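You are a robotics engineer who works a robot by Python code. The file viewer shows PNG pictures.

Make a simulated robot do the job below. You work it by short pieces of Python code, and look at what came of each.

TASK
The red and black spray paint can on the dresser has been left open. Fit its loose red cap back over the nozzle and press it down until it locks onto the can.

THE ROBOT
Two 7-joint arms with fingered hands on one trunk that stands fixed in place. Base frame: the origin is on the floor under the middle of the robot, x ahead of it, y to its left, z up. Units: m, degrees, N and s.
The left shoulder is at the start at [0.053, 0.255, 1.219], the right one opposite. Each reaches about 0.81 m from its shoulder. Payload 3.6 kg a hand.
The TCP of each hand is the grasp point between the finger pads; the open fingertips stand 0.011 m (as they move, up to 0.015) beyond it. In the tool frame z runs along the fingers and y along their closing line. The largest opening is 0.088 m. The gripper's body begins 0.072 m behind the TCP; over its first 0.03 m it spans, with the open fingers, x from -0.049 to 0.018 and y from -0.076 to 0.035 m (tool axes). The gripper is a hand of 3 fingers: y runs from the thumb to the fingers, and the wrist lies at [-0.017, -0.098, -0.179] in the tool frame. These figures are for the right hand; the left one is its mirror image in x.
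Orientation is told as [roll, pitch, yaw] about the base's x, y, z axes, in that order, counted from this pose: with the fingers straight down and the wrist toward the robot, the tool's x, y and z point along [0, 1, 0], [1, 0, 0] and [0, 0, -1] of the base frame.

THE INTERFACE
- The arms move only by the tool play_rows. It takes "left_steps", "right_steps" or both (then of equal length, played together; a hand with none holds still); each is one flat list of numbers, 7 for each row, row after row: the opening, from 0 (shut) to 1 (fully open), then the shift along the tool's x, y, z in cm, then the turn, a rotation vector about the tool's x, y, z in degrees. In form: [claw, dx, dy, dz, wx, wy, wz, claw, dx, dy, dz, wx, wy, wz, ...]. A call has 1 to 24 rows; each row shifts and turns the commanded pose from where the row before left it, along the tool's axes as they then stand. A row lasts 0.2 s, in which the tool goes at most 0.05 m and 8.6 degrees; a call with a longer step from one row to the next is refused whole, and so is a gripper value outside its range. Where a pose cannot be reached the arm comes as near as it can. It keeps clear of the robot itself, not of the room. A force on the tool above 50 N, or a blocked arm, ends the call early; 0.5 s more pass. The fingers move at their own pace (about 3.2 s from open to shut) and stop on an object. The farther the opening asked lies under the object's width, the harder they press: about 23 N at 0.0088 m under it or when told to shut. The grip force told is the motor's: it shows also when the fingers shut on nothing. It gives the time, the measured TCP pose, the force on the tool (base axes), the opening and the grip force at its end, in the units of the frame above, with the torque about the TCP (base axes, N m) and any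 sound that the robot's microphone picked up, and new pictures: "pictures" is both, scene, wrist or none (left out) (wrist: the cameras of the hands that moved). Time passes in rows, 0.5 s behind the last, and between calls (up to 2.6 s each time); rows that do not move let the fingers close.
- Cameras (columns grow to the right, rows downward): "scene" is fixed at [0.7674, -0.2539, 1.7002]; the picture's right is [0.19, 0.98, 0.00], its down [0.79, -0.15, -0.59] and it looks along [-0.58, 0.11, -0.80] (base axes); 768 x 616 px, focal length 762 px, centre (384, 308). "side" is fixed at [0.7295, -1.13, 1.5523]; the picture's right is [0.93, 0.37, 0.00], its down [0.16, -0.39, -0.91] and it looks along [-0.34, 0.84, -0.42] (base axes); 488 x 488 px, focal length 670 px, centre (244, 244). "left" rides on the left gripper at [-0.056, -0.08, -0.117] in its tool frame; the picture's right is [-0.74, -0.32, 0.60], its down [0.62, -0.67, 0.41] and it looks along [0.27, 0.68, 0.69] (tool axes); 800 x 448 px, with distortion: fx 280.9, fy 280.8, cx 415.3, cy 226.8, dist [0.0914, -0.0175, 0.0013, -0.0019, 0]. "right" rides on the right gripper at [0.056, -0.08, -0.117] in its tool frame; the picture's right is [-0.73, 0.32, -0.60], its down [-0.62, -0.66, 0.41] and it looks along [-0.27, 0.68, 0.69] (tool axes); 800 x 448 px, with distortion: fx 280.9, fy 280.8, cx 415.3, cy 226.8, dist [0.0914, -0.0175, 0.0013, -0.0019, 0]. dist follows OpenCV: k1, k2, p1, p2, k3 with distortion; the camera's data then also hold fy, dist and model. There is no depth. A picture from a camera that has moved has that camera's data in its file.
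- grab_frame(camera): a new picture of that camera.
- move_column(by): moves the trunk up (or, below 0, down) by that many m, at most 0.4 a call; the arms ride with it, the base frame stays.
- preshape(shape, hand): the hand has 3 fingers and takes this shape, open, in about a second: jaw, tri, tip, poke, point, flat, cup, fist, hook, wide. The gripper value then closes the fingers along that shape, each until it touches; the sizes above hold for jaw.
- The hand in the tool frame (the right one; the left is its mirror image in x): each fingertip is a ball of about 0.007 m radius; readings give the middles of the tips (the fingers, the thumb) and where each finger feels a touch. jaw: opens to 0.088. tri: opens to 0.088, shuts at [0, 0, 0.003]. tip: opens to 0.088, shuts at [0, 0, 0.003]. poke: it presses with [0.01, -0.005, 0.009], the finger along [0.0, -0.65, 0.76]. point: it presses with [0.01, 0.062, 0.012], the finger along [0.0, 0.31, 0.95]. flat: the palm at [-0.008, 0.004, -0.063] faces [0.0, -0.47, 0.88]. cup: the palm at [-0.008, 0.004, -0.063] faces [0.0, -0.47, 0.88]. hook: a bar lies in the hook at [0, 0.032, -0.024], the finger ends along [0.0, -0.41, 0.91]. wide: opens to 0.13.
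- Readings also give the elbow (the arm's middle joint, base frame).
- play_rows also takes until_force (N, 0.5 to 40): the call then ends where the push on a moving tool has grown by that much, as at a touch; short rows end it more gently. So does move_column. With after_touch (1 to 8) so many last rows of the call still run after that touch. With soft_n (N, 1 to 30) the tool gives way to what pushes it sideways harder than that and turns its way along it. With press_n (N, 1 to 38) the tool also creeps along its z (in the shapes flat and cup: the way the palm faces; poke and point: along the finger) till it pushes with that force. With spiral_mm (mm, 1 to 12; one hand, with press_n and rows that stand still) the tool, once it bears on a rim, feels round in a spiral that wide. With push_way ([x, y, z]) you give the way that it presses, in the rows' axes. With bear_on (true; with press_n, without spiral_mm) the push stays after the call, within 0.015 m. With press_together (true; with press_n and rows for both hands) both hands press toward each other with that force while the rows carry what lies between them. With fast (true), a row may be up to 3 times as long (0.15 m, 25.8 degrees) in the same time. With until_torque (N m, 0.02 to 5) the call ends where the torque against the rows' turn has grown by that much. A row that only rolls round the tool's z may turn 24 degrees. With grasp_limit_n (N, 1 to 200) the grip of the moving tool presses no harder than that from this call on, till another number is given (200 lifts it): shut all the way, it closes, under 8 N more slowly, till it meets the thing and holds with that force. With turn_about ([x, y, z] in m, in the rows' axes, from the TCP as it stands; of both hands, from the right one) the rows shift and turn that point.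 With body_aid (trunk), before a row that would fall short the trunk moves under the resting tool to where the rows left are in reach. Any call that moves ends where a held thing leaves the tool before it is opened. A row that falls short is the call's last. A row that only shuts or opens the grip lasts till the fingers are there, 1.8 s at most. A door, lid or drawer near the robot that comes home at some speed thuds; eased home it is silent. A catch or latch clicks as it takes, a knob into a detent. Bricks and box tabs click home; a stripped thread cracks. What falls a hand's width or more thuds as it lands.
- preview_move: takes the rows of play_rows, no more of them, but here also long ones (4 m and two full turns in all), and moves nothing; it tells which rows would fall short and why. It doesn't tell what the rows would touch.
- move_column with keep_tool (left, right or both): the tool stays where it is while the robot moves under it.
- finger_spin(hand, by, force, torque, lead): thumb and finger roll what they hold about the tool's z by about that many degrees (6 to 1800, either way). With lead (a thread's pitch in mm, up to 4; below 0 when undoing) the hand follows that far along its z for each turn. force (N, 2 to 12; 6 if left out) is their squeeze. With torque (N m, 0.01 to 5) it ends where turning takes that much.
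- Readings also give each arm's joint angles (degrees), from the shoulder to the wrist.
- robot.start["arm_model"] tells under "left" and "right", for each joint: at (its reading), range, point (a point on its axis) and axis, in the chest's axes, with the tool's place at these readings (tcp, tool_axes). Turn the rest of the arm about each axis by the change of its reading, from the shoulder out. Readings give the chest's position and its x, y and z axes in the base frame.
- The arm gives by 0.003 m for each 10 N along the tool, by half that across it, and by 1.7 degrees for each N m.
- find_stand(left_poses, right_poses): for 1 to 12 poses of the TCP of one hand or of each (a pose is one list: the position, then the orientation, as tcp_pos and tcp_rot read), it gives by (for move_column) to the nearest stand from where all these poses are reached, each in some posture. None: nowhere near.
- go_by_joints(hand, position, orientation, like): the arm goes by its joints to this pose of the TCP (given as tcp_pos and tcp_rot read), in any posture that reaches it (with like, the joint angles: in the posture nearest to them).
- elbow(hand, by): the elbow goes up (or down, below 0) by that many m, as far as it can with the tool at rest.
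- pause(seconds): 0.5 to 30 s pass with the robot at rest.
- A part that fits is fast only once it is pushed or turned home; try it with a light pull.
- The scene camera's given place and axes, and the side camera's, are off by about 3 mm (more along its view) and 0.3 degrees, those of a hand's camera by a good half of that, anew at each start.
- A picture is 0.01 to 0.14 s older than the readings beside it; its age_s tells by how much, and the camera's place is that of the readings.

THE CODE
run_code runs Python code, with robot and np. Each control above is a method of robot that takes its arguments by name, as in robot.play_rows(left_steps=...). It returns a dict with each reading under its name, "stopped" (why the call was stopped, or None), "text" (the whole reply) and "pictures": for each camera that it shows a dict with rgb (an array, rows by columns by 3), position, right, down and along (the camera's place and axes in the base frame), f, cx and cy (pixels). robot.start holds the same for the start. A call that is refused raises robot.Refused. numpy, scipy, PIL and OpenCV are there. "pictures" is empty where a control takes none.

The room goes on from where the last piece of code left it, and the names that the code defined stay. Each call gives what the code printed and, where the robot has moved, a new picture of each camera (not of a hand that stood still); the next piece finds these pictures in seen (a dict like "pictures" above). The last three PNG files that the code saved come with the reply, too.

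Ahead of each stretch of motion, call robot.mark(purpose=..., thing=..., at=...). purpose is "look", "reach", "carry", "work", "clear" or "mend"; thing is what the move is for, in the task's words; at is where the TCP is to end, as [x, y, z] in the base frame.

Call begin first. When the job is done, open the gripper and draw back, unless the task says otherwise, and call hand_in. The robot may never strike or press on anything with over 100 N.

Request:
begin()

```text
The code runs in /workdir/runs/start0.
clock: 0.0
left_tcp_pos: [0.4737, -0.0523, 1.2644]
left_tcp_rot: [0.1, 0.1, 0.0]
left_force: [0.4, -0.3, 0.2]
left_torque: [-0.03, -0.03, -0.01]
left_grip_width: 0.0878
left_gripper_force: 0.1
left_shape: jaw
left_fingertips: [[-0.0101, 0.0511, 0.0033], [0.0097, 0.0507, 0.003], [0.0, -0.0512, 0.0013]]
left_joint angles: [105.9, -3.1, -59.2, 83.6, 57.2, -115.4, 71.8]
left_elbow: [0.3553, 0.2133, 1.2933]
right_tcp_pos: [0.3694, -0.4002, 1.2128]
right_tcp_rot: [0.1, 0.0, -0.2]
right_force: [-0.1, -0.2, -0.5]
right_torque: [0.02, 0.0, -0.01]
right_grip_width: 0.0875
right_gripper_force: 0.1
right_shape: jaw
right_fingertips: [[0.0095, 0.0508, 0.003], [-0.0099, 0.0511, 0.0032], [0.0005, -0.0508, 0.0011]]
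right_joint angles: [33.9, 121.4, -9.0, 126.8, 107.2, -58.4, 31.6]
right_elbow: [0.0015, -0.5265, 1.373]
trunk travel left (down, up): [-0.362, 0.395]
chest position: [0.0357, -0.0022, 1.2202]
chest axes: [[0.9962, -0.0003, -0.0874], [0.0004, 1.0, 0.0014], [0.0874, -0.0014, 0.9962]]
at 0 s; pictures: scene, right, left, side
```

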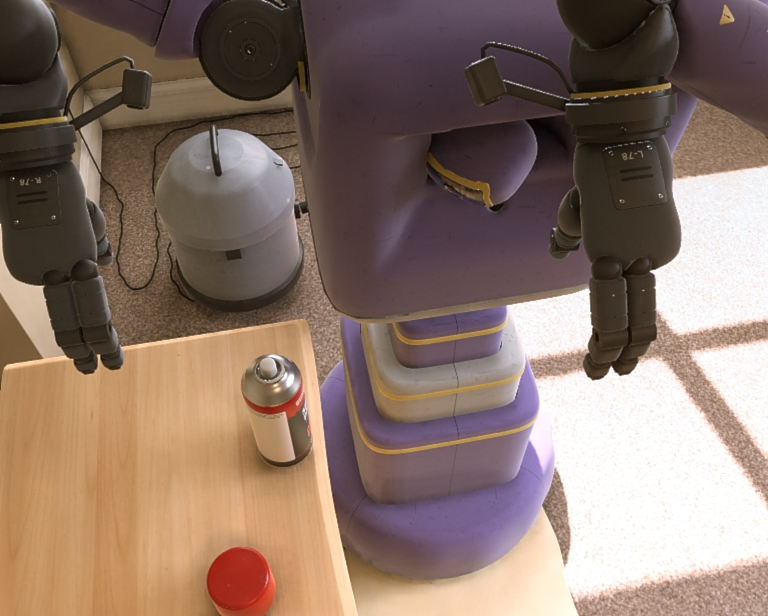

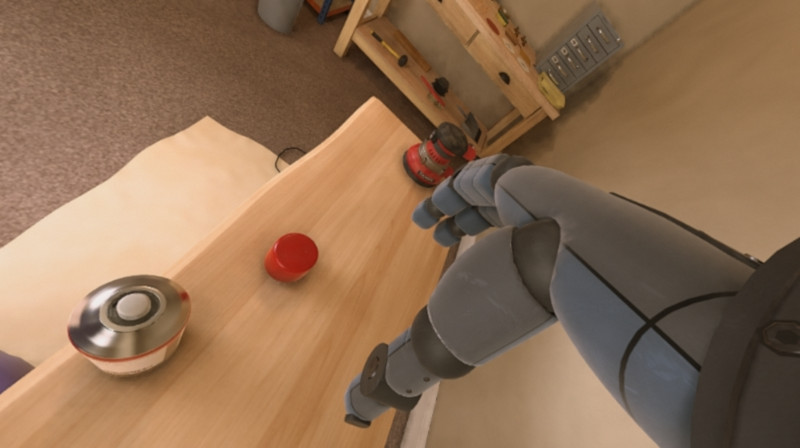

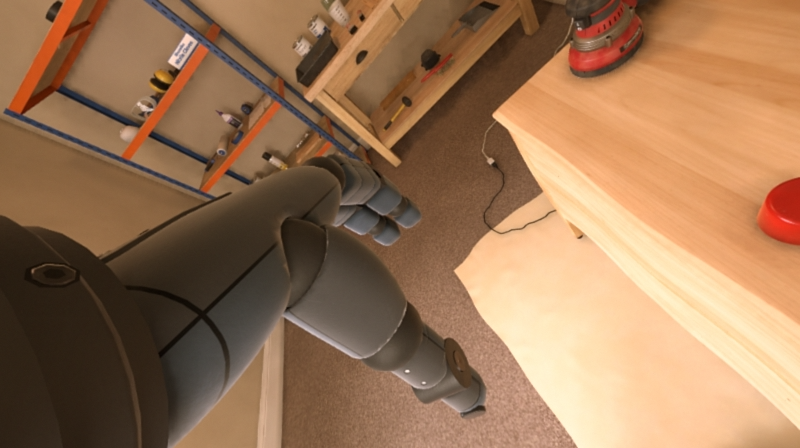

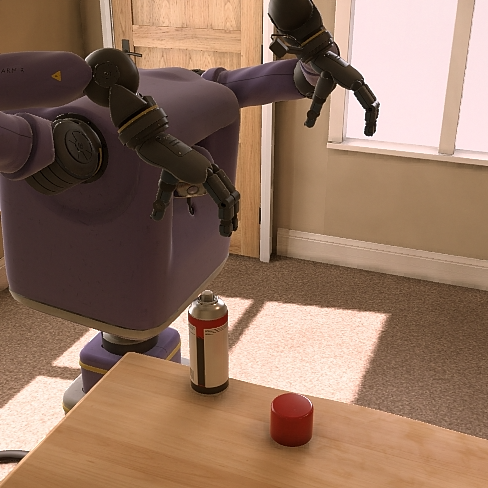

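```python
from PIL import Image
import cv2
P=robot.start['pictures']
for k,v in P.items():
    print(k,{a:(b if a!='rgb' else b.shape) for a,b in v.items()})
print(robot.start['arm_model'])
def crop(pic,box,s,name):
    im=Image.fromarray(pic['rgb']).crop(box); im=im.resize((im.width*s,im.height*s),Image.BICUBIC); im.save(name)
crop(P['scene'],(190,336,330,616),5,'a.png')
crop(P['side'],(170,275,330,455),6,'b.png')
crop(P['right'],(50,210,340,400),4,'c.png')
```

```text
scene {'position': array([ 0.7674, -0.2539,  1.7002]), 'right': array([0.1887, 0.982 , 0.    ]), 'down': array([ 0.7899, -0.1518, -0.5942]), 'along': array([-0.5835,  0.1121, -0.8043]), 'f': 761.9, 'cx': 384.0, 'cy': 308.0, 'age_s': 0.03, 'rgb': (616, 768, 3)}
right {'position': array([ 0.2907, -0.3444,  1.3315]), 'right': array([ 0.319 , -0.7357,  0.5976]), 'down': array([-0.6666, -0.6223, -0.4104]), 'along': array([ 0.6737, -0.2675, -0.6889]), 'f': 280.9, 'cx': 415.3, 'cy': 226.8, 'fy': 280.8, 'dist': array([ 0.0914, -0.0175,  0.0013, -0.0019,  0.    ]), 'model': 'radial', 'age_s': 0.044, 'rgb': (448, 800, 3)}
left {'position': array([ 0.3948, -0.1076,  1.3821]), 'right': array([-0.319 , -0.7341, -0.5994]), 'down': array([-0.6665,  0.6234, -0.4088]), 'along': array([ 0.6738,  0.2691, -0.6881]), 'f': 280.9, 'cx': 415.3, 'cy': 226.8, 'fy': 280.8, 'dist': array([ 0.0914, -0.0175,  0.0013, -0.0019,  0.    ]), 'model': 'radial', 'age_s': 0.019, 'rgb': (448, 800, 3)}
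side {'position': array([ 0.7295, -1.13  ,  1.5523]), 'right': array([0.9291, 0.3699, 0.    ]), 'down': array([ 0.1554, -0.3903, -0.9075]), 'along': array([-0.3357,  0.8431, -0.4201]), 'f': 670.4, 'cx': 244.0, 'cy': 244.0, 'age_s': 0.031, 'rgb': (488, 488, 3)}
{'left': {'at': [105.93, -3.11, -59.16, 83.58, 57.23, -115.45, 71.85], 'range': [[-66.0, 170.0], [-23.0, 147.0], [-147.0, 147.0], [2.0, 144.0], [-164.0, 164.0], [-115.0, 115.0], [-172.0, 172.0]], 'point': [[0.0169, 0.1883, 0.0004], [0.0169, 0.2563, 0.0003], [0.1067, 0.2513, 0.0262], [0.3108, 0.2145, 0.1006], [0.332, 0.1367, 0.1539], [0.3166, -0.0312, 0.2536], [0.3535, -0.0312, 0.2128]], 'axis': [[-0.0001, -1.0, 0.0014], [-0.2769, 0.0014, 0.9609], [-0.9595, 0.054, -0.2765], [0.2109, -0.5131, -0.832], [0.0784, 0.8573, -0.5088], [-0.7051, -0.3131, -0.6362], [-0.6701, 0.0007, 0.7423]], 'slides': [False, False, False, False, False, False, False], 'tcp': [0.4299, -0.0481, 0.084], 'tool_axes': [[-0.0007, 1.0, -0.0016], [0.9961, 0.0009, 0.0884], [0.0884, -0.0015, -0.9961]]}, 'right': {'at': [33.94, 121.41, -8.97, 126.79, 107.21, -58.38, 31.62], 'range': [[-66.0, 170.0], [-23.0, 147.0], [-147.0, 147.0], [2.0, 144.0], [-164.0, 164.0], [-115.0, 115.0], [-172.0, 172.0]], 'point': [[0.0168, -0.1849, 0.0009], [0.0168, -0.2529, 0.001], [-0.0105, -0.3327, 0.0415], [-0.0483, -0.5213, 0.149], [0.0425, -0.5016, 0.1757], [0.2167, -0.4142, 0.1944], [0.2536, -0.4143, 0.1536]], 'axis': [[-0.0001, -1.0, 0.0014], [-0.8282, -0.0007, -0.5604], [-0.2921, -0.8528, 0.4328], [-0.3432, 0.5159, 0.7849], [0.8898, 0.4461, 0.0959], [0.3887, -0.8513, 0.3525], [0.67, -0.0014, -0.7424]], 'slides': [False, False, False, False, False, False, False], 'tcp': [0.33, -0.3978, 0.0248], 'tool_axes': [[0.0006, 1.0, -0.0014], [0.9961, -0.0005, 0.0883], [0.0883, -0.0014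, -0.9961]]}}
at 0 s; pictures: a.png, b.png, c.png
```

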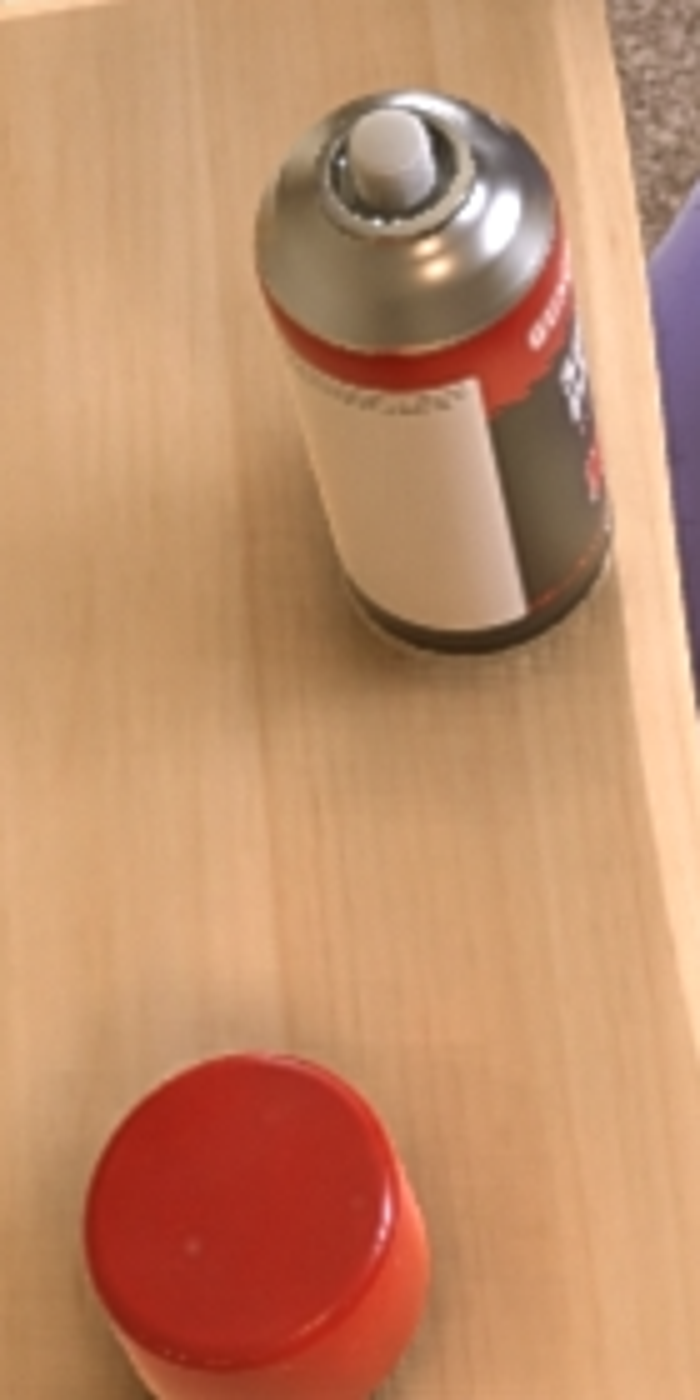

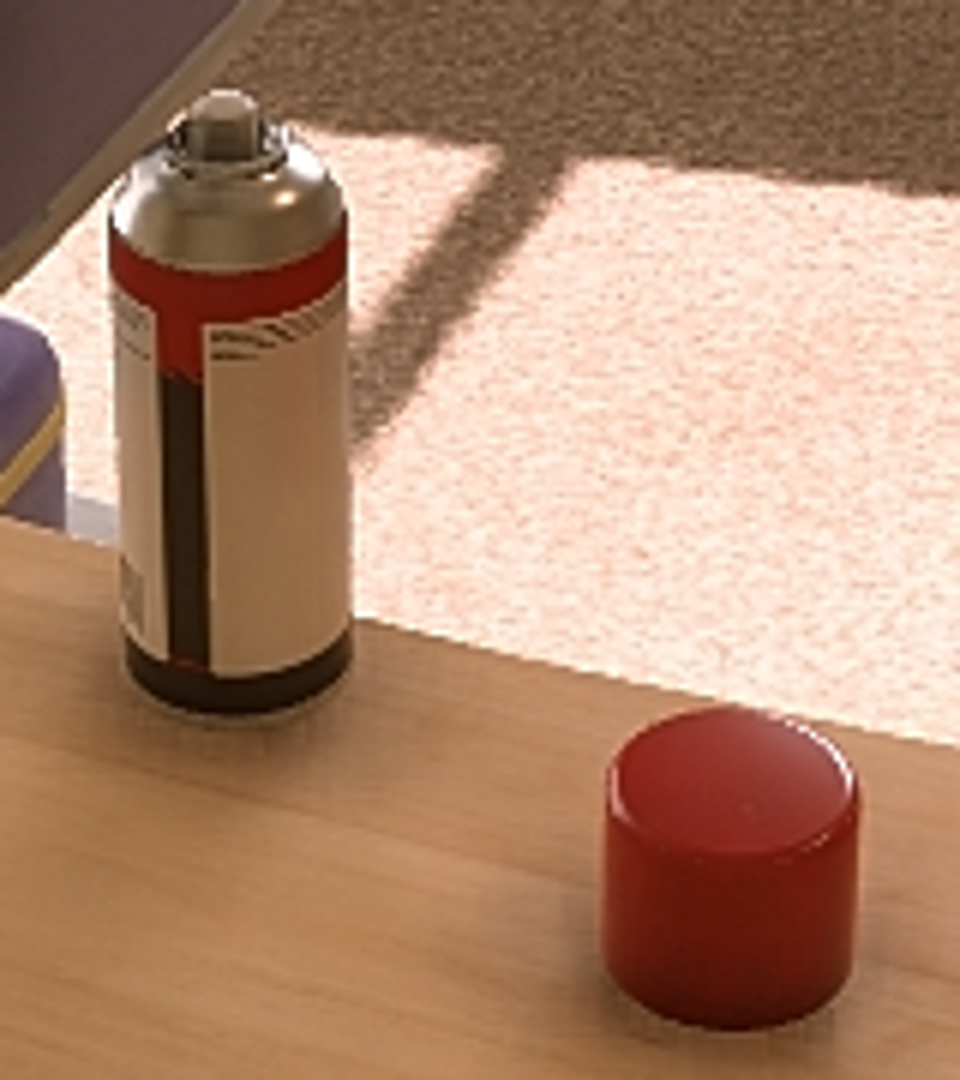

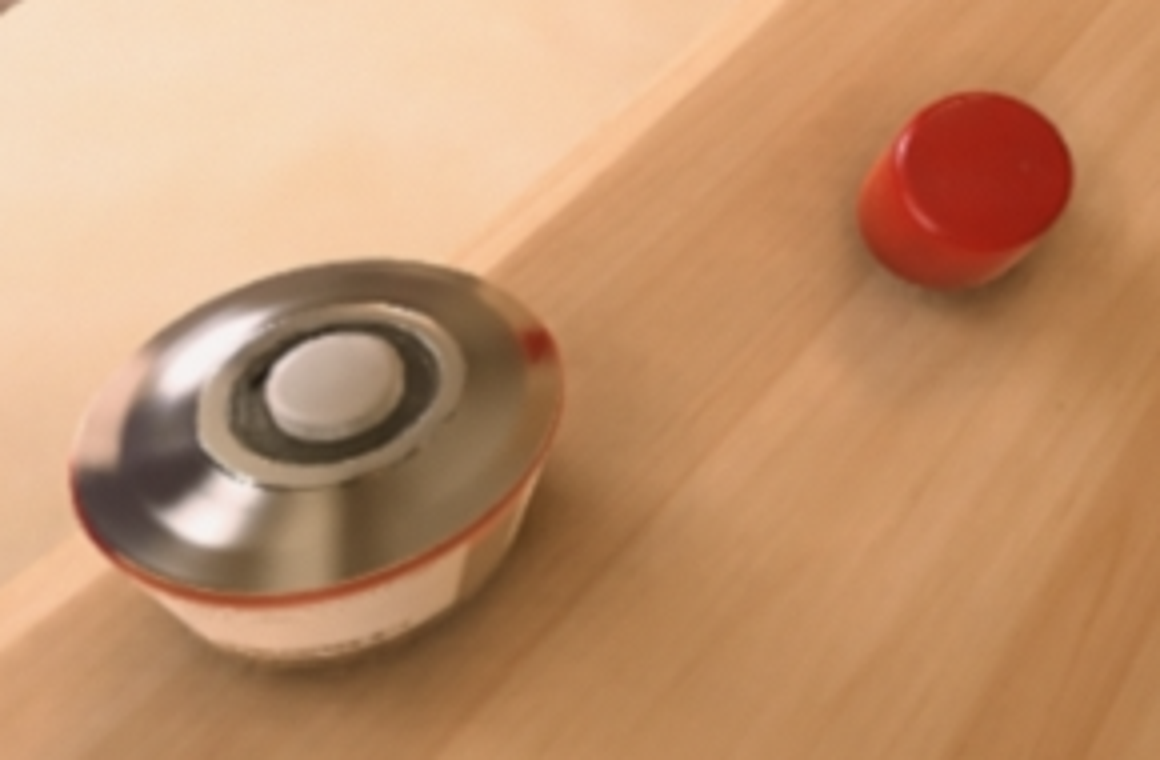

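```python
def ray(pic,u,v):
    if 'dist' in pic:
        K=np.array([[pic['f'],0,pic['cx']],[0,pic['fy'],pic['cy']],[0,0,1]])
        x,y=cv2.undistortPointsIter(np.array([[[u,v]]],float),K,np.array(pic['dist']),None,None,(3,100,1e-10))[0,0]
    else: x,y=(u-pic['cx'])/pic['f'],(v-pic['cy'])/pic['f']
    d=pic['along']+x*pic['right']+y*pic['down']; return np.array(pic['position']),d/np.linalg.norm(d)
def proj(pic,X):
    X=np.atleast_2d(X)-pic['position']; c=np.stack([X@pic['right'],X@pic['down'],X@pic['along']],1)
    if 'dist' in pic:
        K=np.array([[pic['f'],0,pic['cx']],[0,pic['fy'],pic['cy']],[0,0,1]])
        return cv2.projectPoints(c,np.zeros(3),np.zeros(3),K,np.array(pic['dist']))[0][:,0]
    return np.stack([pic['cx']+pic['f']*c[:,0]/c[:,2],pic['cy']+pic['f']*c[:,1]/c[:,2]],1)
def tri(rs):
    A=sum(np.eye(3)-np.outer(d,d) for o,d in rs); b=sum((np.eye(3)-np.outer(d,d))@o for o,d in rs)
    X=np.linalg.solve(A,b); return X.round(4),[round(float(np.linalg.norm(np.cross(X-o,d))),4) for o,d in rs]
noz=[ray(P['scene'],268,364),ray(P['side'],207.7,292.3),ray(P['right'],134,305.5)]
cap=[ray(P['scene'],238,577.4),ray(P['side'],292.2,405),ray(P['right'],296.2,252.5)]
for r in (noz,cap):
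    print(tri(r),tri(r[:2]),tri(r[1:]),tri(r[::2]))
```

```text
(array([ 0.3346, -0.2907,  1.0397]), [0.0014, 0.0008, 0.0014]) (array([ 0.335 , -0.2918,  1.04  ]), [0.0008, 0.0008]) (array([ 0.3341, -0.2896,  1.0395]), [0.0007, 0.0007]) (array([ 0.3351, -0.2905,  1.0394]), [0.0013, 0.0013])
(array([ 0.4994, -0.353 ,  0.9116]), [0.0037, 0.0025, 0.0018]) (array([ 0.5007, -0.3546,  0.9139]), [0.0027, 0.0027]) (array([ 0.4974, -0.3518,  0.9126]), [0.0002, 0.0002]) (array([ 0.5009, -0.3536,  0.9064]), [0.0018, 0.0018])
at 0 s; pictures: none, as the robot has not moved
```

```python
from scipy.optimize import least_squares
from scipy.spatial.transform import Rotation as Rot
from scipy.ndimage import map_coordinates, gaussian_filter
from PIL import ImageDraw
th=np.linspace(0,2*np.pi,241)
def circ(c,r,R=np.eye(3)): return np.array(c)+r*np.stack([np.cos(th),np.sin(th),0*th],1)@R.T
def overlay(pic,box,s,curves,name,pts=None,gain=1):
    im=Image.fromarray(np.clip(255*(pic['rgb']/255.)**(1/gain),0,255).astype(np.uint8)).crop(box); im=im.resize((im.width*s,im.height*s),Image.BICUBIC); d=ImageDraw.Draw(im)
    for C in curves:
        q=(proj(pic,C)-box[:2])*s
        d.line([tuple(p) for p in q],fill=(0,255,255),width=1)
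    if pts is not None:
        for p in (np.array(pts)-box[:2])*s: d.ellipse([p[0]-2,p[1]-2,p[0]+2,p[1]+2],fill=(0,255,0))
    if name: im.save(name)
    return im
cs=[circ([.4985,-.3525,.911],.0315),circ([.4985,-.3525,.855],.0315)]
cx,cy=.3346,-.2907
cs+=[circ([cx,cy,.855],.032),circ([cx,cy,1.003],.032),circ([cx,cy,1.027],.0155),circ([cx,cy,1.04],.008)]
overlay(P['scene'],(190,336,330,616),5,cs,'a.png')
overlay(P['side'],(170,275,330,455),6,cs,'b.png')
overlay(P['right'],(50,210,340,400),4,cs,'c.png')
```

```text
at 0 s; pictures: a.png, b.png, c.png
```

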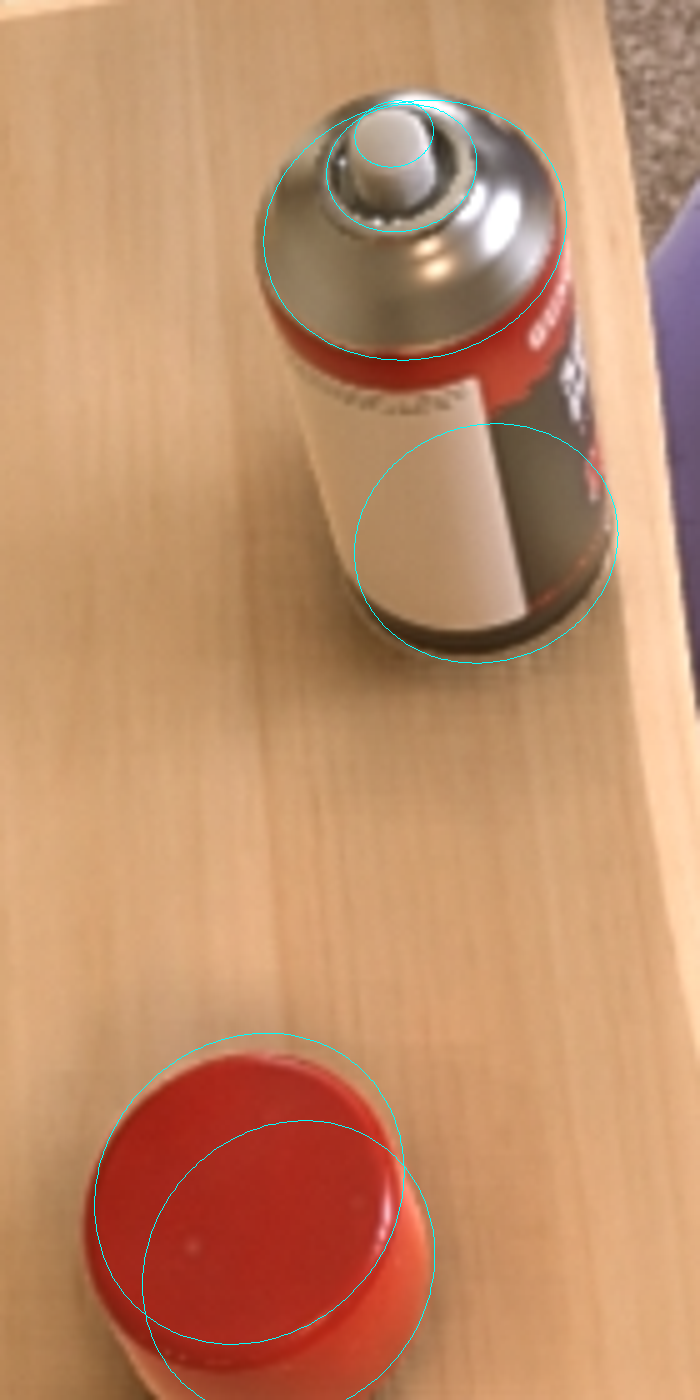

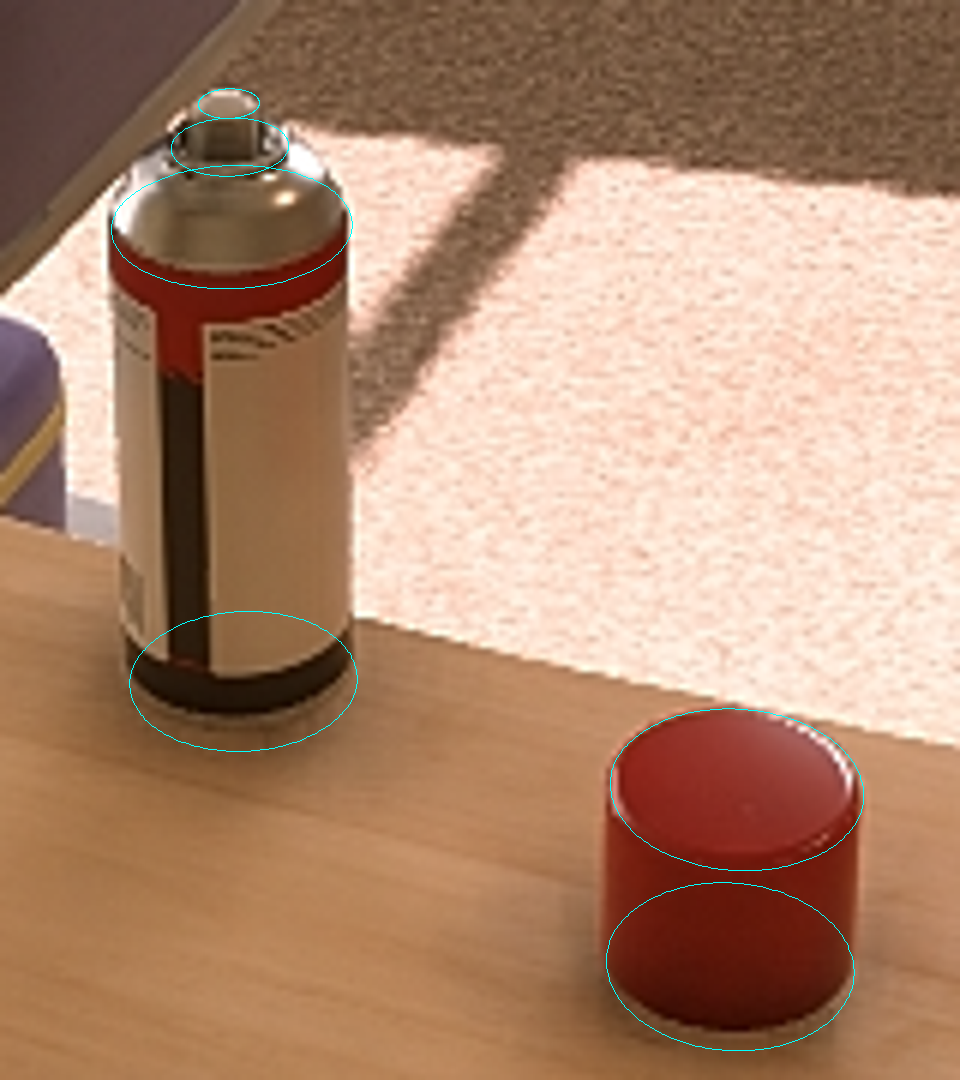

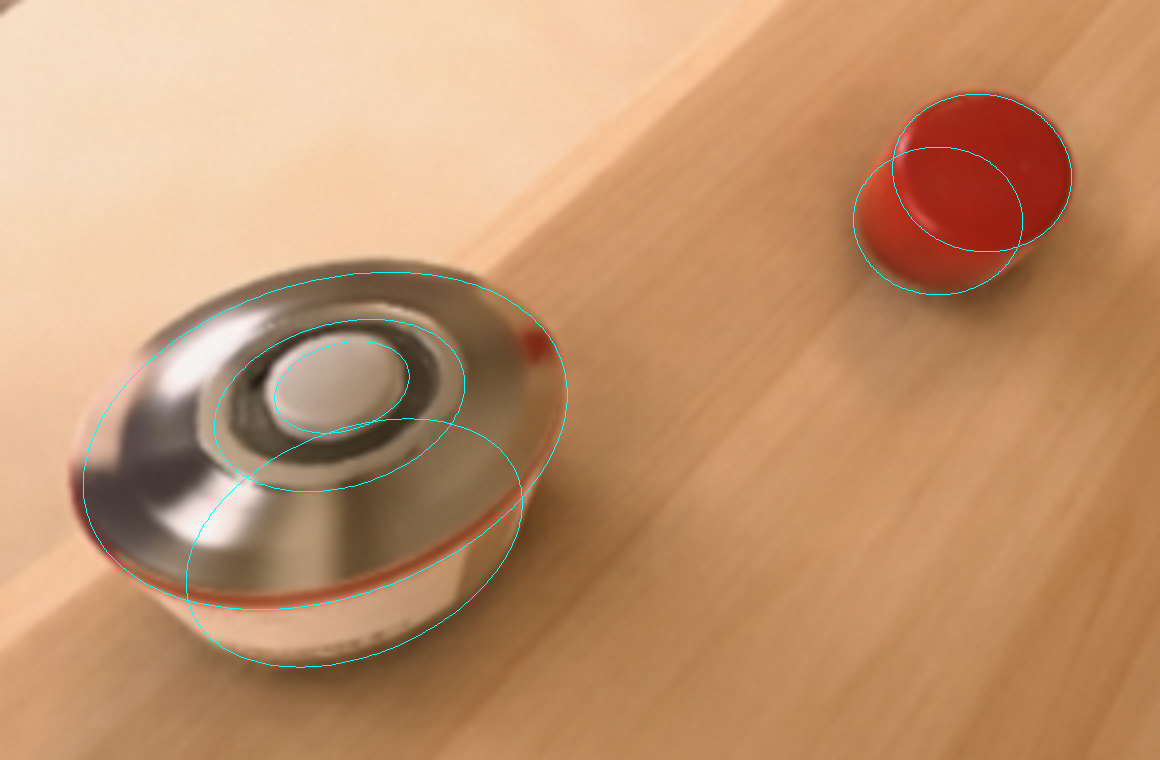

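```python
R0=np.array([[0,1,0],[1,0,0],[0,0,-1.]]).T
def Rof(rpy): return Rot.from_euler('xyz',rpy,degrees=True).as_matrix()@R0
def rows_from(p,R,poses):
    out=[]
    for g,q,Q in poses:
        d=R.T@(np.array(q)-p)*100; w=Rot.from_matrix(R.T@Q).as_rotvec(degrees=True)
        out+=[float(g),*map(float,d),*map(float,w)]; p=np.array(q,float);R=Q
    return out
last=robot.start
def cur(r=None):
    r=r or last
    return np.array(r['right_tcp_pos'],float),Rof(r['right_tcp_rot'])
p,R=cur()
for yaw in (0,30,45,60,75,90):
    Q=Rof([0,0,yaw])
    ps=[(1,[.4985,-.3525,.96],Q),(1,[.4985,-.3525,.89],Q),(1,[.47,-.34,1.09],Q),(1,[.335,-.291,1.09],Q),(1,[.335,-.291,1.02],Q),(1,[.335,-.291,1.14],Q)]
    try: print(yaw,robot.preview_move(right_steps=rows_from(p,R,ps))['text'])
    except Exception as e: print(yaw,e)
print(list(last.keys()))
```

```text
0 right hand would fall short: row 4, 5, 6 (row 4: joint 4 at its end (1 is at the shoulder); short by 0.047 m and 0.0 degrees; the last pose is in reach with the trunk moved by -0.1 m; with body_aid the robot looks for a place from which the rows are in reach)
right fingertips at the last pose, as now bent (base frame): [[0.385, -0.281, 1.139], [0.385, -0.301, 1.139], [0.283, -0.291, 1.141]]
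30 right hand would fall short: row 4, 5, 6 (row 4: joint 4 at its end (1 is at the shoulder); short by 0.008 m and 0.0 degrees; another posture of the arm reaches the last pose; with body_aid the robot looks for a place from which the rows are in reach)
right fingertips at the last pose, as now bent (base frame): [[0.373, -0.257, 1.139], [0.383, -0.274, 1.139], [0.29, -0.317, 1.141]]
45 every row is in reach
right fingertips at the last pose, as now bent (base frame): [[0.362, -0.248, 1.139], [0.377, -0.262, 1.139], [0.298, -0.327, 1.141]]
60 every row is in reach
right fingertips at the last pose, as now bent (base frame): [[0.35, -0.242, 1.139], [0.368, -0.252, 1.139], [0.308, -0.335, 1.141]]
75 every row is in reach
right fingertips at the last pose, as now bent (base frame): [[0.337, -0.239, 1.139], [0.356, -0.244, 1.139], [0.321, -0.34, 1.141]]
90 every row is in reach
right fingertips at the last pose, as now bent (base frame): [[0.323, -0.24, 1.139], [0.343, -0.24, 1.139], [0.334, -0.342, 1.141]]
['stopped', 'text', 'clock', 'left_tcp_pos', 'left_tcp_rot', 'left_force', 'left_torque', 'left_grip_width', 'left_gripper_force', 'left_shape', 'left_fingertips', 'left_joint angles', 'left_elbow', 'right_tcp_pos', 'right_tcp_rot', 'right_force', 'right_torque', 'right_grip_width', 'right_gripper_force', 'right_shape', 'right_fingertips', 'right_joint angles', 'right_elbow', 'trunk travel left (down, up)', 'chest position', 'chest axes', 'pictures', 'arm_model']
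at 0 s; pictures: scene, side
```

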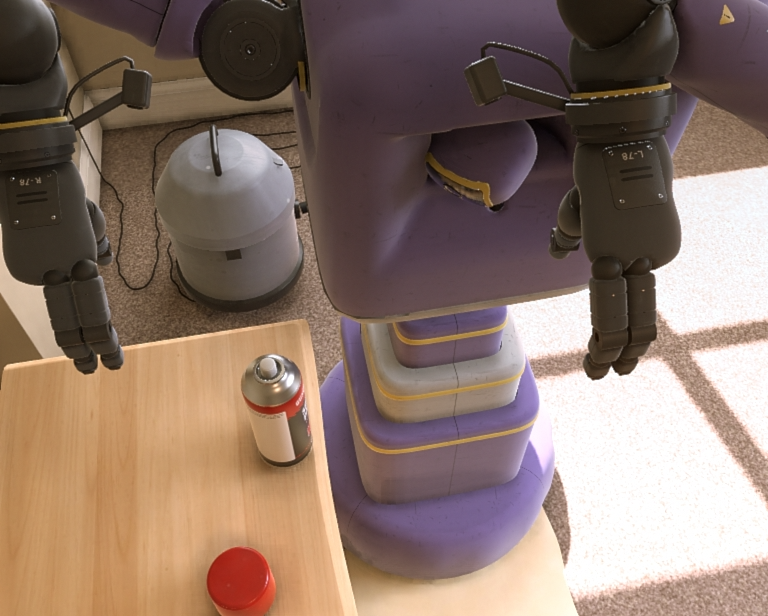

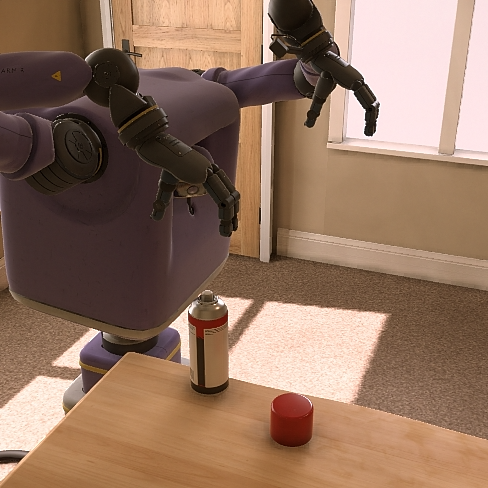

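```python
from scipy.spatial.transform import Slerp
def bez(ctrl,t):
    c=[np.array(x,float) for x in ctrl]
    while len(c)>1: c=[(1-t)*a+t*b for a,b in zip(c[:-1],c[1:])]
    return c[0]
def path(p,R,ctrl,Q,n,g,ease=.6):
    sl=Slerp([0,1],Rot.from_matrix([R,Q])); out=[]
    for i in range(1,n+1):
        t=i/n; s=(1-ease)*t+ease*(3*t*t-2*t**3)
        out.append((g,bez([p]+list(ctrl),s),sl(min(s,1)).as_matrix()))
    return out
def show(r):
    for k in r:
        if k.startswith('right') or k in('stopped','clock') or k not in robot.start: print(k,r[k])
Q=Rof([0,0,75])
p,R=cur()
rows=rows_from(p,R,path(p,R,[[.495,-.36,1.10],[.4995,-.353,.95]],Q,13,1))
a=np.array(rows).reshape(-1,7); print(np.linalg.norm(a[:,1:4],axis=1).max(),np.linalg.norm(a[:,4:],axis=1).max())
t=robot.preview_move(right_steps=rows)['text']; print(t)
if t.startswith('every'):
    robot.mark(purpose='reach',thing='red cap',at=[.4995,-.353,.892])
    last=robot.play_rows(right_steps=rows); show(last)
```

```text
2.9773674017793437 7.5097371101316055
every row is in reach
right fingertips at the last pose, as now bent (base frame): [[0.502, -0.301, 0.949], [0.521, -0.306, 0.949], [0.485, -0.402, 0.951]]
stopped None
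clock 3.9
right_tcp_pos [0.4986, -0.3523, 0.9508]
right_tcp_rot [-0.2, -0.1, 75.2]
right_force [-1.1, -0.4, -0.2]
right_torque [0.01, 0.0, -0.04]
right_grip_width 0.0875
right_gripper_force 0.1
right_shape jaw
right_fingertips [[0.0095, 0.0508, 0.003], [-0.0099, 0.0511, 0.0032], [0.0003, -0.0519, 0.0011]]
right_joint angles [-65.4, 122.2, 43.5, 84.8, 147.0, -47.6, -81.6]
right_elbow [0.2312, -0.508, 1.2651]
right joints allow a turn about the tool's z of [60.0, -30.0]
at 4 s; pictures: scene, right, side
```

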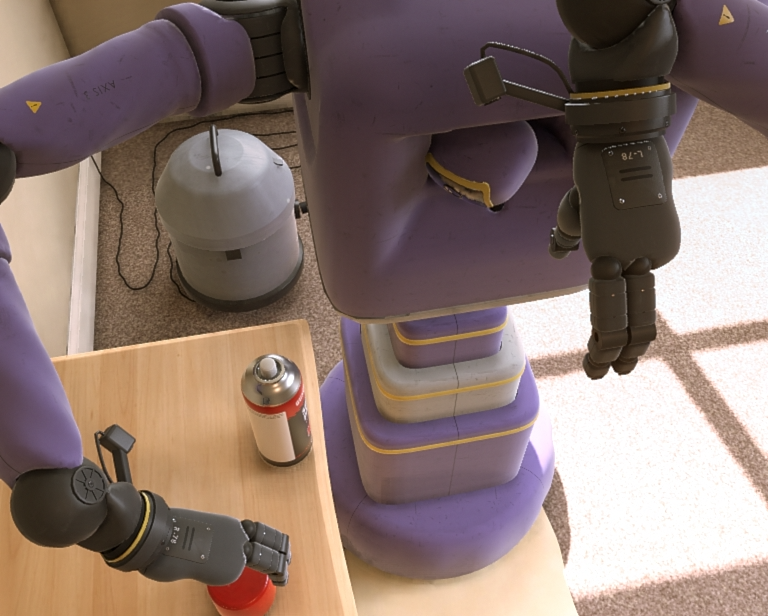

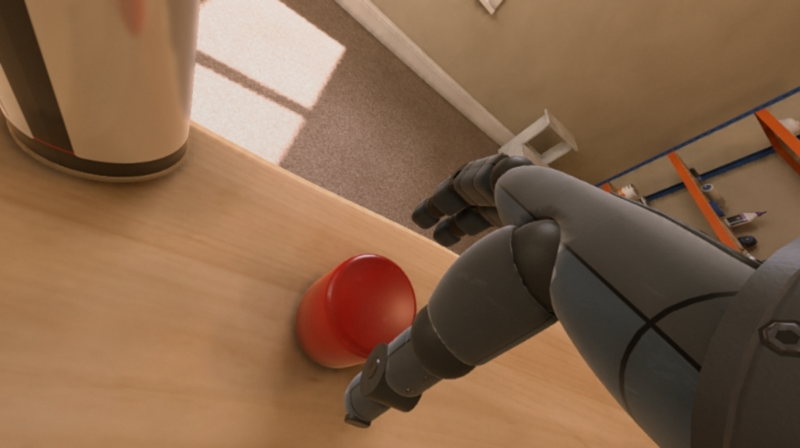

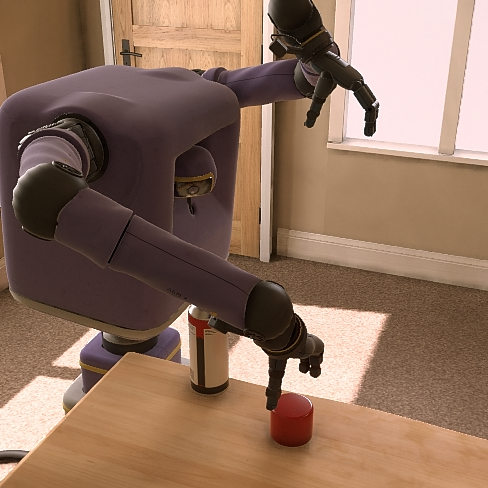

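```python
S1=dict(seen); L1=last
cs=[circ([.4990,-.3525,.909],.032),circ([.4990,-.3525,.862],.032)]
cx,cy=.3346,-.2900
cs+=[circ([cx,cy,.866],.0325),circ([cx,cy,1.008],.0325),circ([cx,cy,.877],.0325)]
overlay(S1['right'],(280,235,440,385),6,cs,'a.png')
overlay(S1['right'],(0,0,220,200),5,cs[2:3]+cs[4:],'b.png',gain=1.3)
overlay(P['left'],(730,160,800,260),8,cs[:2],'c.png')
print({k:v for k,v in S1['right'].items() if k!='rgb'})
```

```text
{'position': array([ 0.4244, -0.4159,  1.0684]), 'right': array([0.7895, 0.1189, 0.6021]), 'down': array([ 0.4339, -0.8019, -0.4107]), 'along': array([ 0.434 ,  0.5856, -0.6846]), 'f': 280.9, 'cx': 415.3, 'cy': 226.8, 'fy': 280.8, 'dist': array([ 0.0914, -0.0175,  0.0013, -0.0019,  0.    ]), 'model': 'radial', 'age_s': 0.037}
at 4 s; pictures: a.png, b.png, c.png
```

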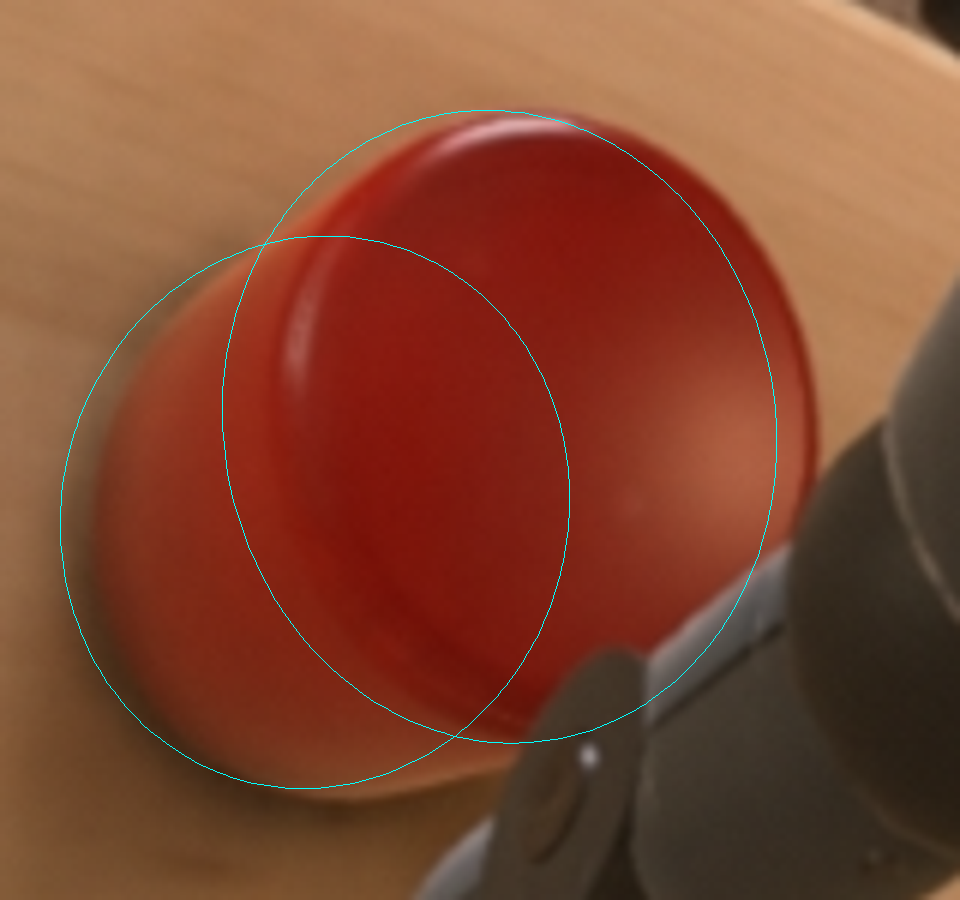

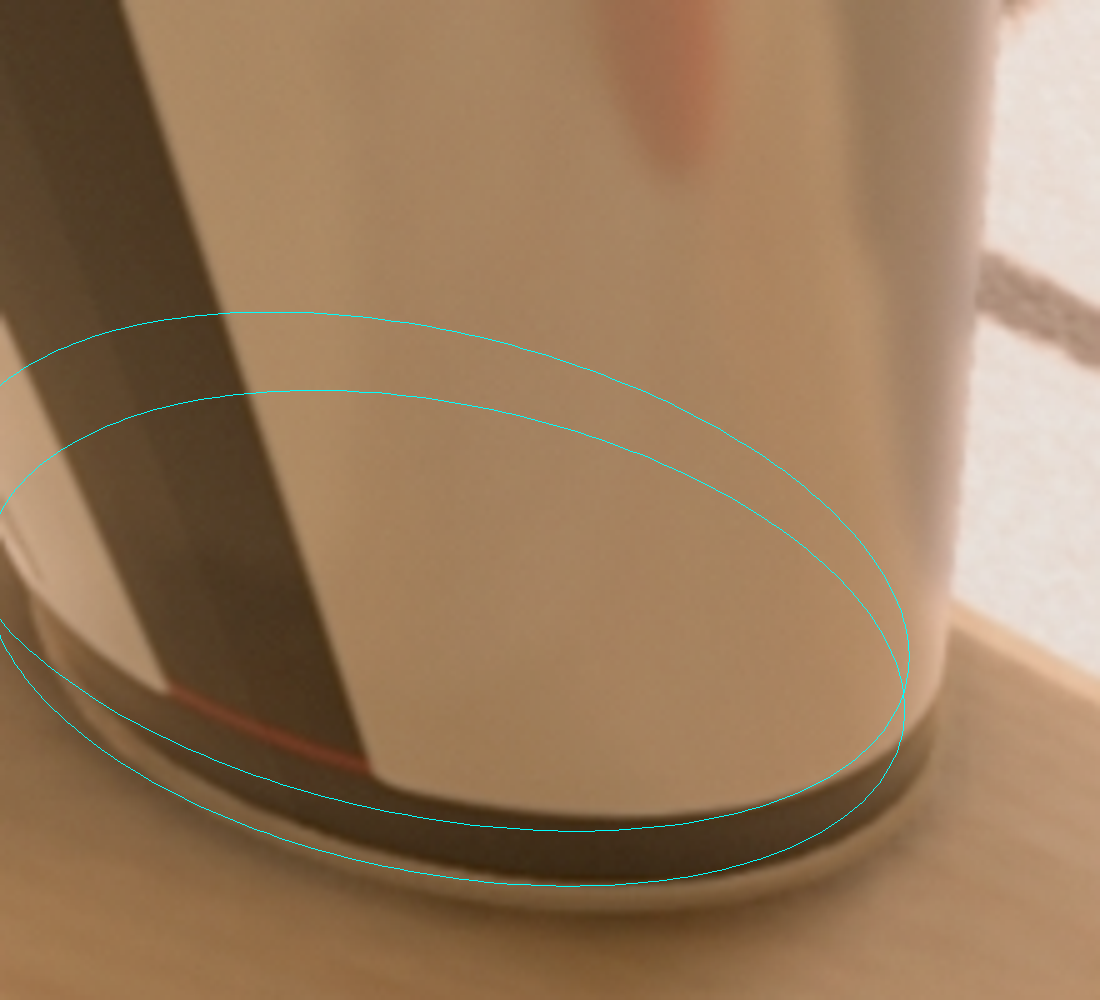

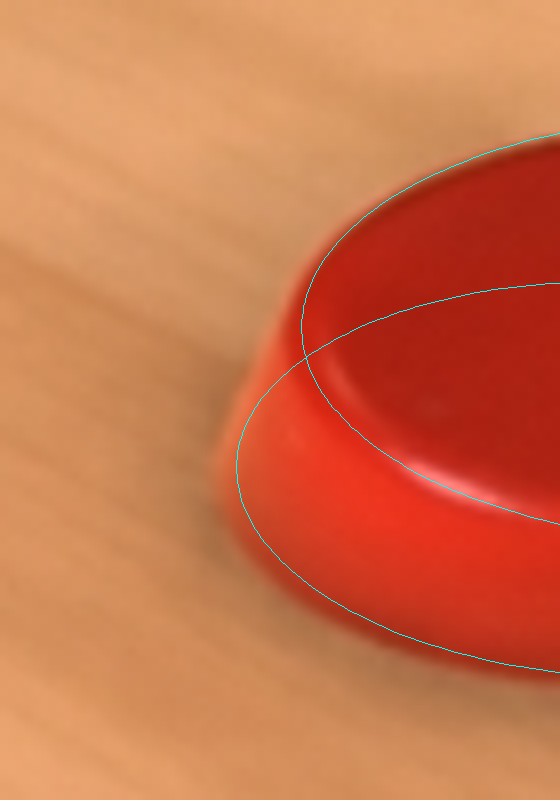

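```python
from scipy.spatial import ConvexHull
def adj(pic,d):
    M=np.stack([pic['right'],pic['down'],pic['along']],1); U,_,Vt=np.linalg.svd(M); M=U@Vt
    N=M@Rot.from_rotvec(np.radians(d[3:])).as_matrix()
    q=dict(pic); q['position']=pic['position']+M@d[:3]/1000; q['right'],q['down'],q['along']=N.T; return q
def sd_hull(q,pts):
    E=ConvexHull(q).equations; return (pts@E[:,:2].T+E[:,2]).max(1)
def redcontour(pic,box,thr=.50,s=4):
    im=Image.fromarray(pic['rgb']).crop(box); im=np.array(im.resize((im.width*s,im.height*s),Image.BICUBIC)).astype(float)
    im=gaussian_filter(im,(2,2,0))
    m=(im[...,1]/(im[...,0]+1)<thr).astype(np.uint8)
    c=max(cv2.findContours(m,cv2.RETR_EXTERNAL,cv2.CHAIN_APPROX_NONE)[0],key=cv2.contourArea)[:,0]
    c=(c+.5)/s+box[:2]
    ok=(c[:,0]>box[0]+1)&(c[:,0]<box[2]-1)&(c[:,1]>box[1]+1)&(c[:,1]<box[3]-1)
    c=c[ok]; return c[::max(1,len(c)//50)]
pics={'sc':P['scene'],'si':P['side'],'r0':P['right'],'r1':S1['right'],'l0':P['left']}
capE={'sc':redcontour(P['scene'],(195,535,290,616)),'si':redcontour(P['side'],(260,385,325,455)),'r0':redcontour(P['right'],(255,222,330,292)),'r1':redcontour(S1['right'],(280,235,440,385),.46),'l0':redcontour(P['left'],(730,160,800,260))}
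c=capE['r1']; capE['r1']=c[~((c[:,0]>360)&(c[:,1]>312))]
def px(l,o,s): return np.array(l,float)/s+o
so,io,ro=(190,336),(170,275),(50,210)
canC=[('sc','zs',px([(268,290),(300,328),(345,349),(400,354),(460,341),(510,310),(545,267)],so,5)),
('si','zs',px([(118,238),(150,260),(190,270),(230,273),(280,266),(320,249),(340,230)],io,6)),
('r0','zs',px([(130,562),(190,589),(260,596),(330,587),(400,562),(460,527),(510,484)],ro,4)),
('sc','zb',px([(370,622),(420,647),(470,654),(530,640),(575,610),(603,570)],so,5)),
('si','zb',px([(135,682),(170,705),(235,716),(290,707),(335,683)],io,6)),
('r1','zb',px([(100,712),(200,788),(300,832),(400,860),(500,878),(600,884),(700,878),(800,851),(880,805)],(0,0),5)),
('r1','zw',px([(50,608),(110,660),(160,692),(400,783),(500,808),(600,817),(700,813),(800,791),(880,754)],(0,0),5)),
('sc','zw',px([(370,601),(420,625),(470,630),(520,618)],so,5)),
('si','zw',px([(135,645),(160,661),(235,677),(290,668),(335,643)],io,6))]
canS={'si':px([(109,250),(113,350),(118,500),(124,640),(349,250),(351,400),(353,550),(354,650)],io,6),'r1':px([(998,50),(987,200),(968,400),(955,560)],(0,0),5),'sc':px([(270,310),(300,420),(330,530),(570,240),(590,370),(608,490)],so,5),
 'r0':px([(160,598),(190,625),(540,475),(525,520)],ro,4)}
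nozP={'sc':(268,364),'si':(207.7,292.3),'r0':(133.8,305.0)}
r0sil=px([(72,450),(100,392),(160,333),(230,290),(300,267),(380,259),(450,266),(510,292),(555,345)],ro,4)
names=['px','py','zt','ztop','Rp','Rp2','cx','cy','Rc','zs','zb','zw','zn']
x0=np.r_[501,-352.5,863,913,32,32,336,-290,32.5,1008,867,879,1040,np.zeros(36)]
def capmodel(c,h,Rb,Rt,R=np.eye(3),f=.003):
    c=np.array(c); z=R[:,2]
    return np.vstack([circ(c,Rb,R)]+[circ(c+z*(h-f+f*np.sin(a)),Rt-f+f*np.cos(a),R) for a in np.radians([0,30,60,90])])
def cams(x):
    o=x[13:].reshape(-1,6)
    return {'sc':adj(pics['sc'],o[0]),'si':adj(pics['si'],o[1]),'l0':adj(pics['l0'],o[2]),'r0':adj(pics['r0'],o[3]+o[4]),'r1':adj(pics['r1'],o[3]+o[5])}
sig=np.r_[[3,3,5,.3,.3,.3]*2,[1.8,1.8,2.5,.2,.2,.2]*2,[.4,.4,.4,.1,.1,.1]*2]
def res(x,parts=False):
    v=dict(zip(names,x[:13]/1000)); C=cams(x); r={}
    M=capmodel([v['px'],v['py'],v['zt']],v['ztop']-v['zt'],v['Rp'],v['Rp2'])
    for k,e in capE.items(): r['cap'+k]=sd_hull(proj(C[k],M),e)/.8
    for k,z,e in canC: r[k+z]=sd_hull(proj(C[k],circ([v['cx'],v['cy'],v[z]],v['Rc'])),e)/.6
    r['sil']=sd_hull(proj(C['r0'],circ([v['cx'],v['cy'],v['zs']+.002],v['Rc'])),r0sil)/1.0
    for k,e in canS.items():
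        l=[]
        for u in e:
            o,d=ray(C[k],*u); n=np.cross(d,[0,0,1]); n/=np.linalg.norm(n); w=np.array([v['cx'],v['cy'],.92])-o
            l.append((abs(w@n)-v['Rc'])/np.linalg.norm(w)*C[k]['f']/.6)
        r['S'+k]=np.array(l)
    for k,u in nozP.items(): r['n'+k]=(proj(C[k],[v['cx'],v['cy'],v['zn']])[0]-u)/.6
    r['zb']=np.array([(v['zb']-v['zt']-.004)/.0015])
    r['prior']=x[13:]/sig
    return r if parts else np.concatenate(list(r.values()))
s=least_squares(res,x0,loss='soft_l1',f_scale=2,diff_step=None)
sd=np.sqrt(np.diag(np.linalg.inv(s.jac.T@s.jac)))
for n,a,b in zip(names,s.x,sd): print(n,round(a,1),round(b,1))
print(s.x[13:].reshape(-1,6).round(2)); print({k:round(float(np.sqrt((a**2).mean())),2) for k,a in res(s.x,True).items()})
X1=s.x; V=dict(zip(names,s.x[:13]/1000)); C=cams(s.x)
cs=[circ([V['px'],V['py'],V['zt']],V['Rp']),circ([V['px'],V['py'],V['ztop']-.002],V['Rp2'])]+[circ([V['cx'],V['cy'],V[z]],V['Rc']) for z in('zb','zw','zs')]
overlay(C['r1'],(0,0,440,400),3,cs[:4],'a.png',capE['r1'])
overlay(C['si'],(170,275,330,455),6,cs,'b.png',capE['si'])
overlay(C['r0'],(50,210,340,400),4,cs,'c.png',capE['r0'])
```

```text
px 501.7 0.8
py -349.9 0.9
zt 862.0 2.2
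ztop 914.7 2.0
Rp 30.1 0.2
Rp2 31.3 0.2
cx 337.4 0.8
cy -287.4 0.8
Rc 31.8 0.1
zs 1010.1 2.0
zb 868.3 2.2
zw 882.1 2.2
zn 1041.6 2.1
[[ 1.54  3.9   6.87  0.23  0.17  0.24]
 [ 0.88 -1.67 -1.69  0.1   0.18 -0.23]
 [-0.   -1.42  1.16  0.07  0.02 -0.16]
 [-0.05 -1.98  0.11  0.16  0.1  -0.04]
 [ 0.13 -0.   -0.05  0.11 -0.11 -0.01]
 [-0.13 -0.08  0.05 -0.06  0.15 -0.  ]]
{'capsc': 0.61, 'capsi': 1.72, 'capr0': 0.72, 'capr1': 6.03, 'capl0': 0.24, 'sczs': 0.38, 'sizs': 0.22, 'r0zs': 1.7, 'sczb': 0.84, 'sizb': 0.44, 'r1zb': 1.24, 'r1zw': 0.78, 'sczw': 0.83, 'sizw': 0.28, 'sil': 0.96, 'Ssi': 0.41, 'Sr1': 1.21, 'Ssc': 0.98, 'Sr0': 1.19, 'nsc': 0.47, 'nsi': 0.62, 'nr0': 1.24, 'zb': 1.59, 'prior': 0.67}
at 4 s; pictures: a.png, b.png, c.png
```

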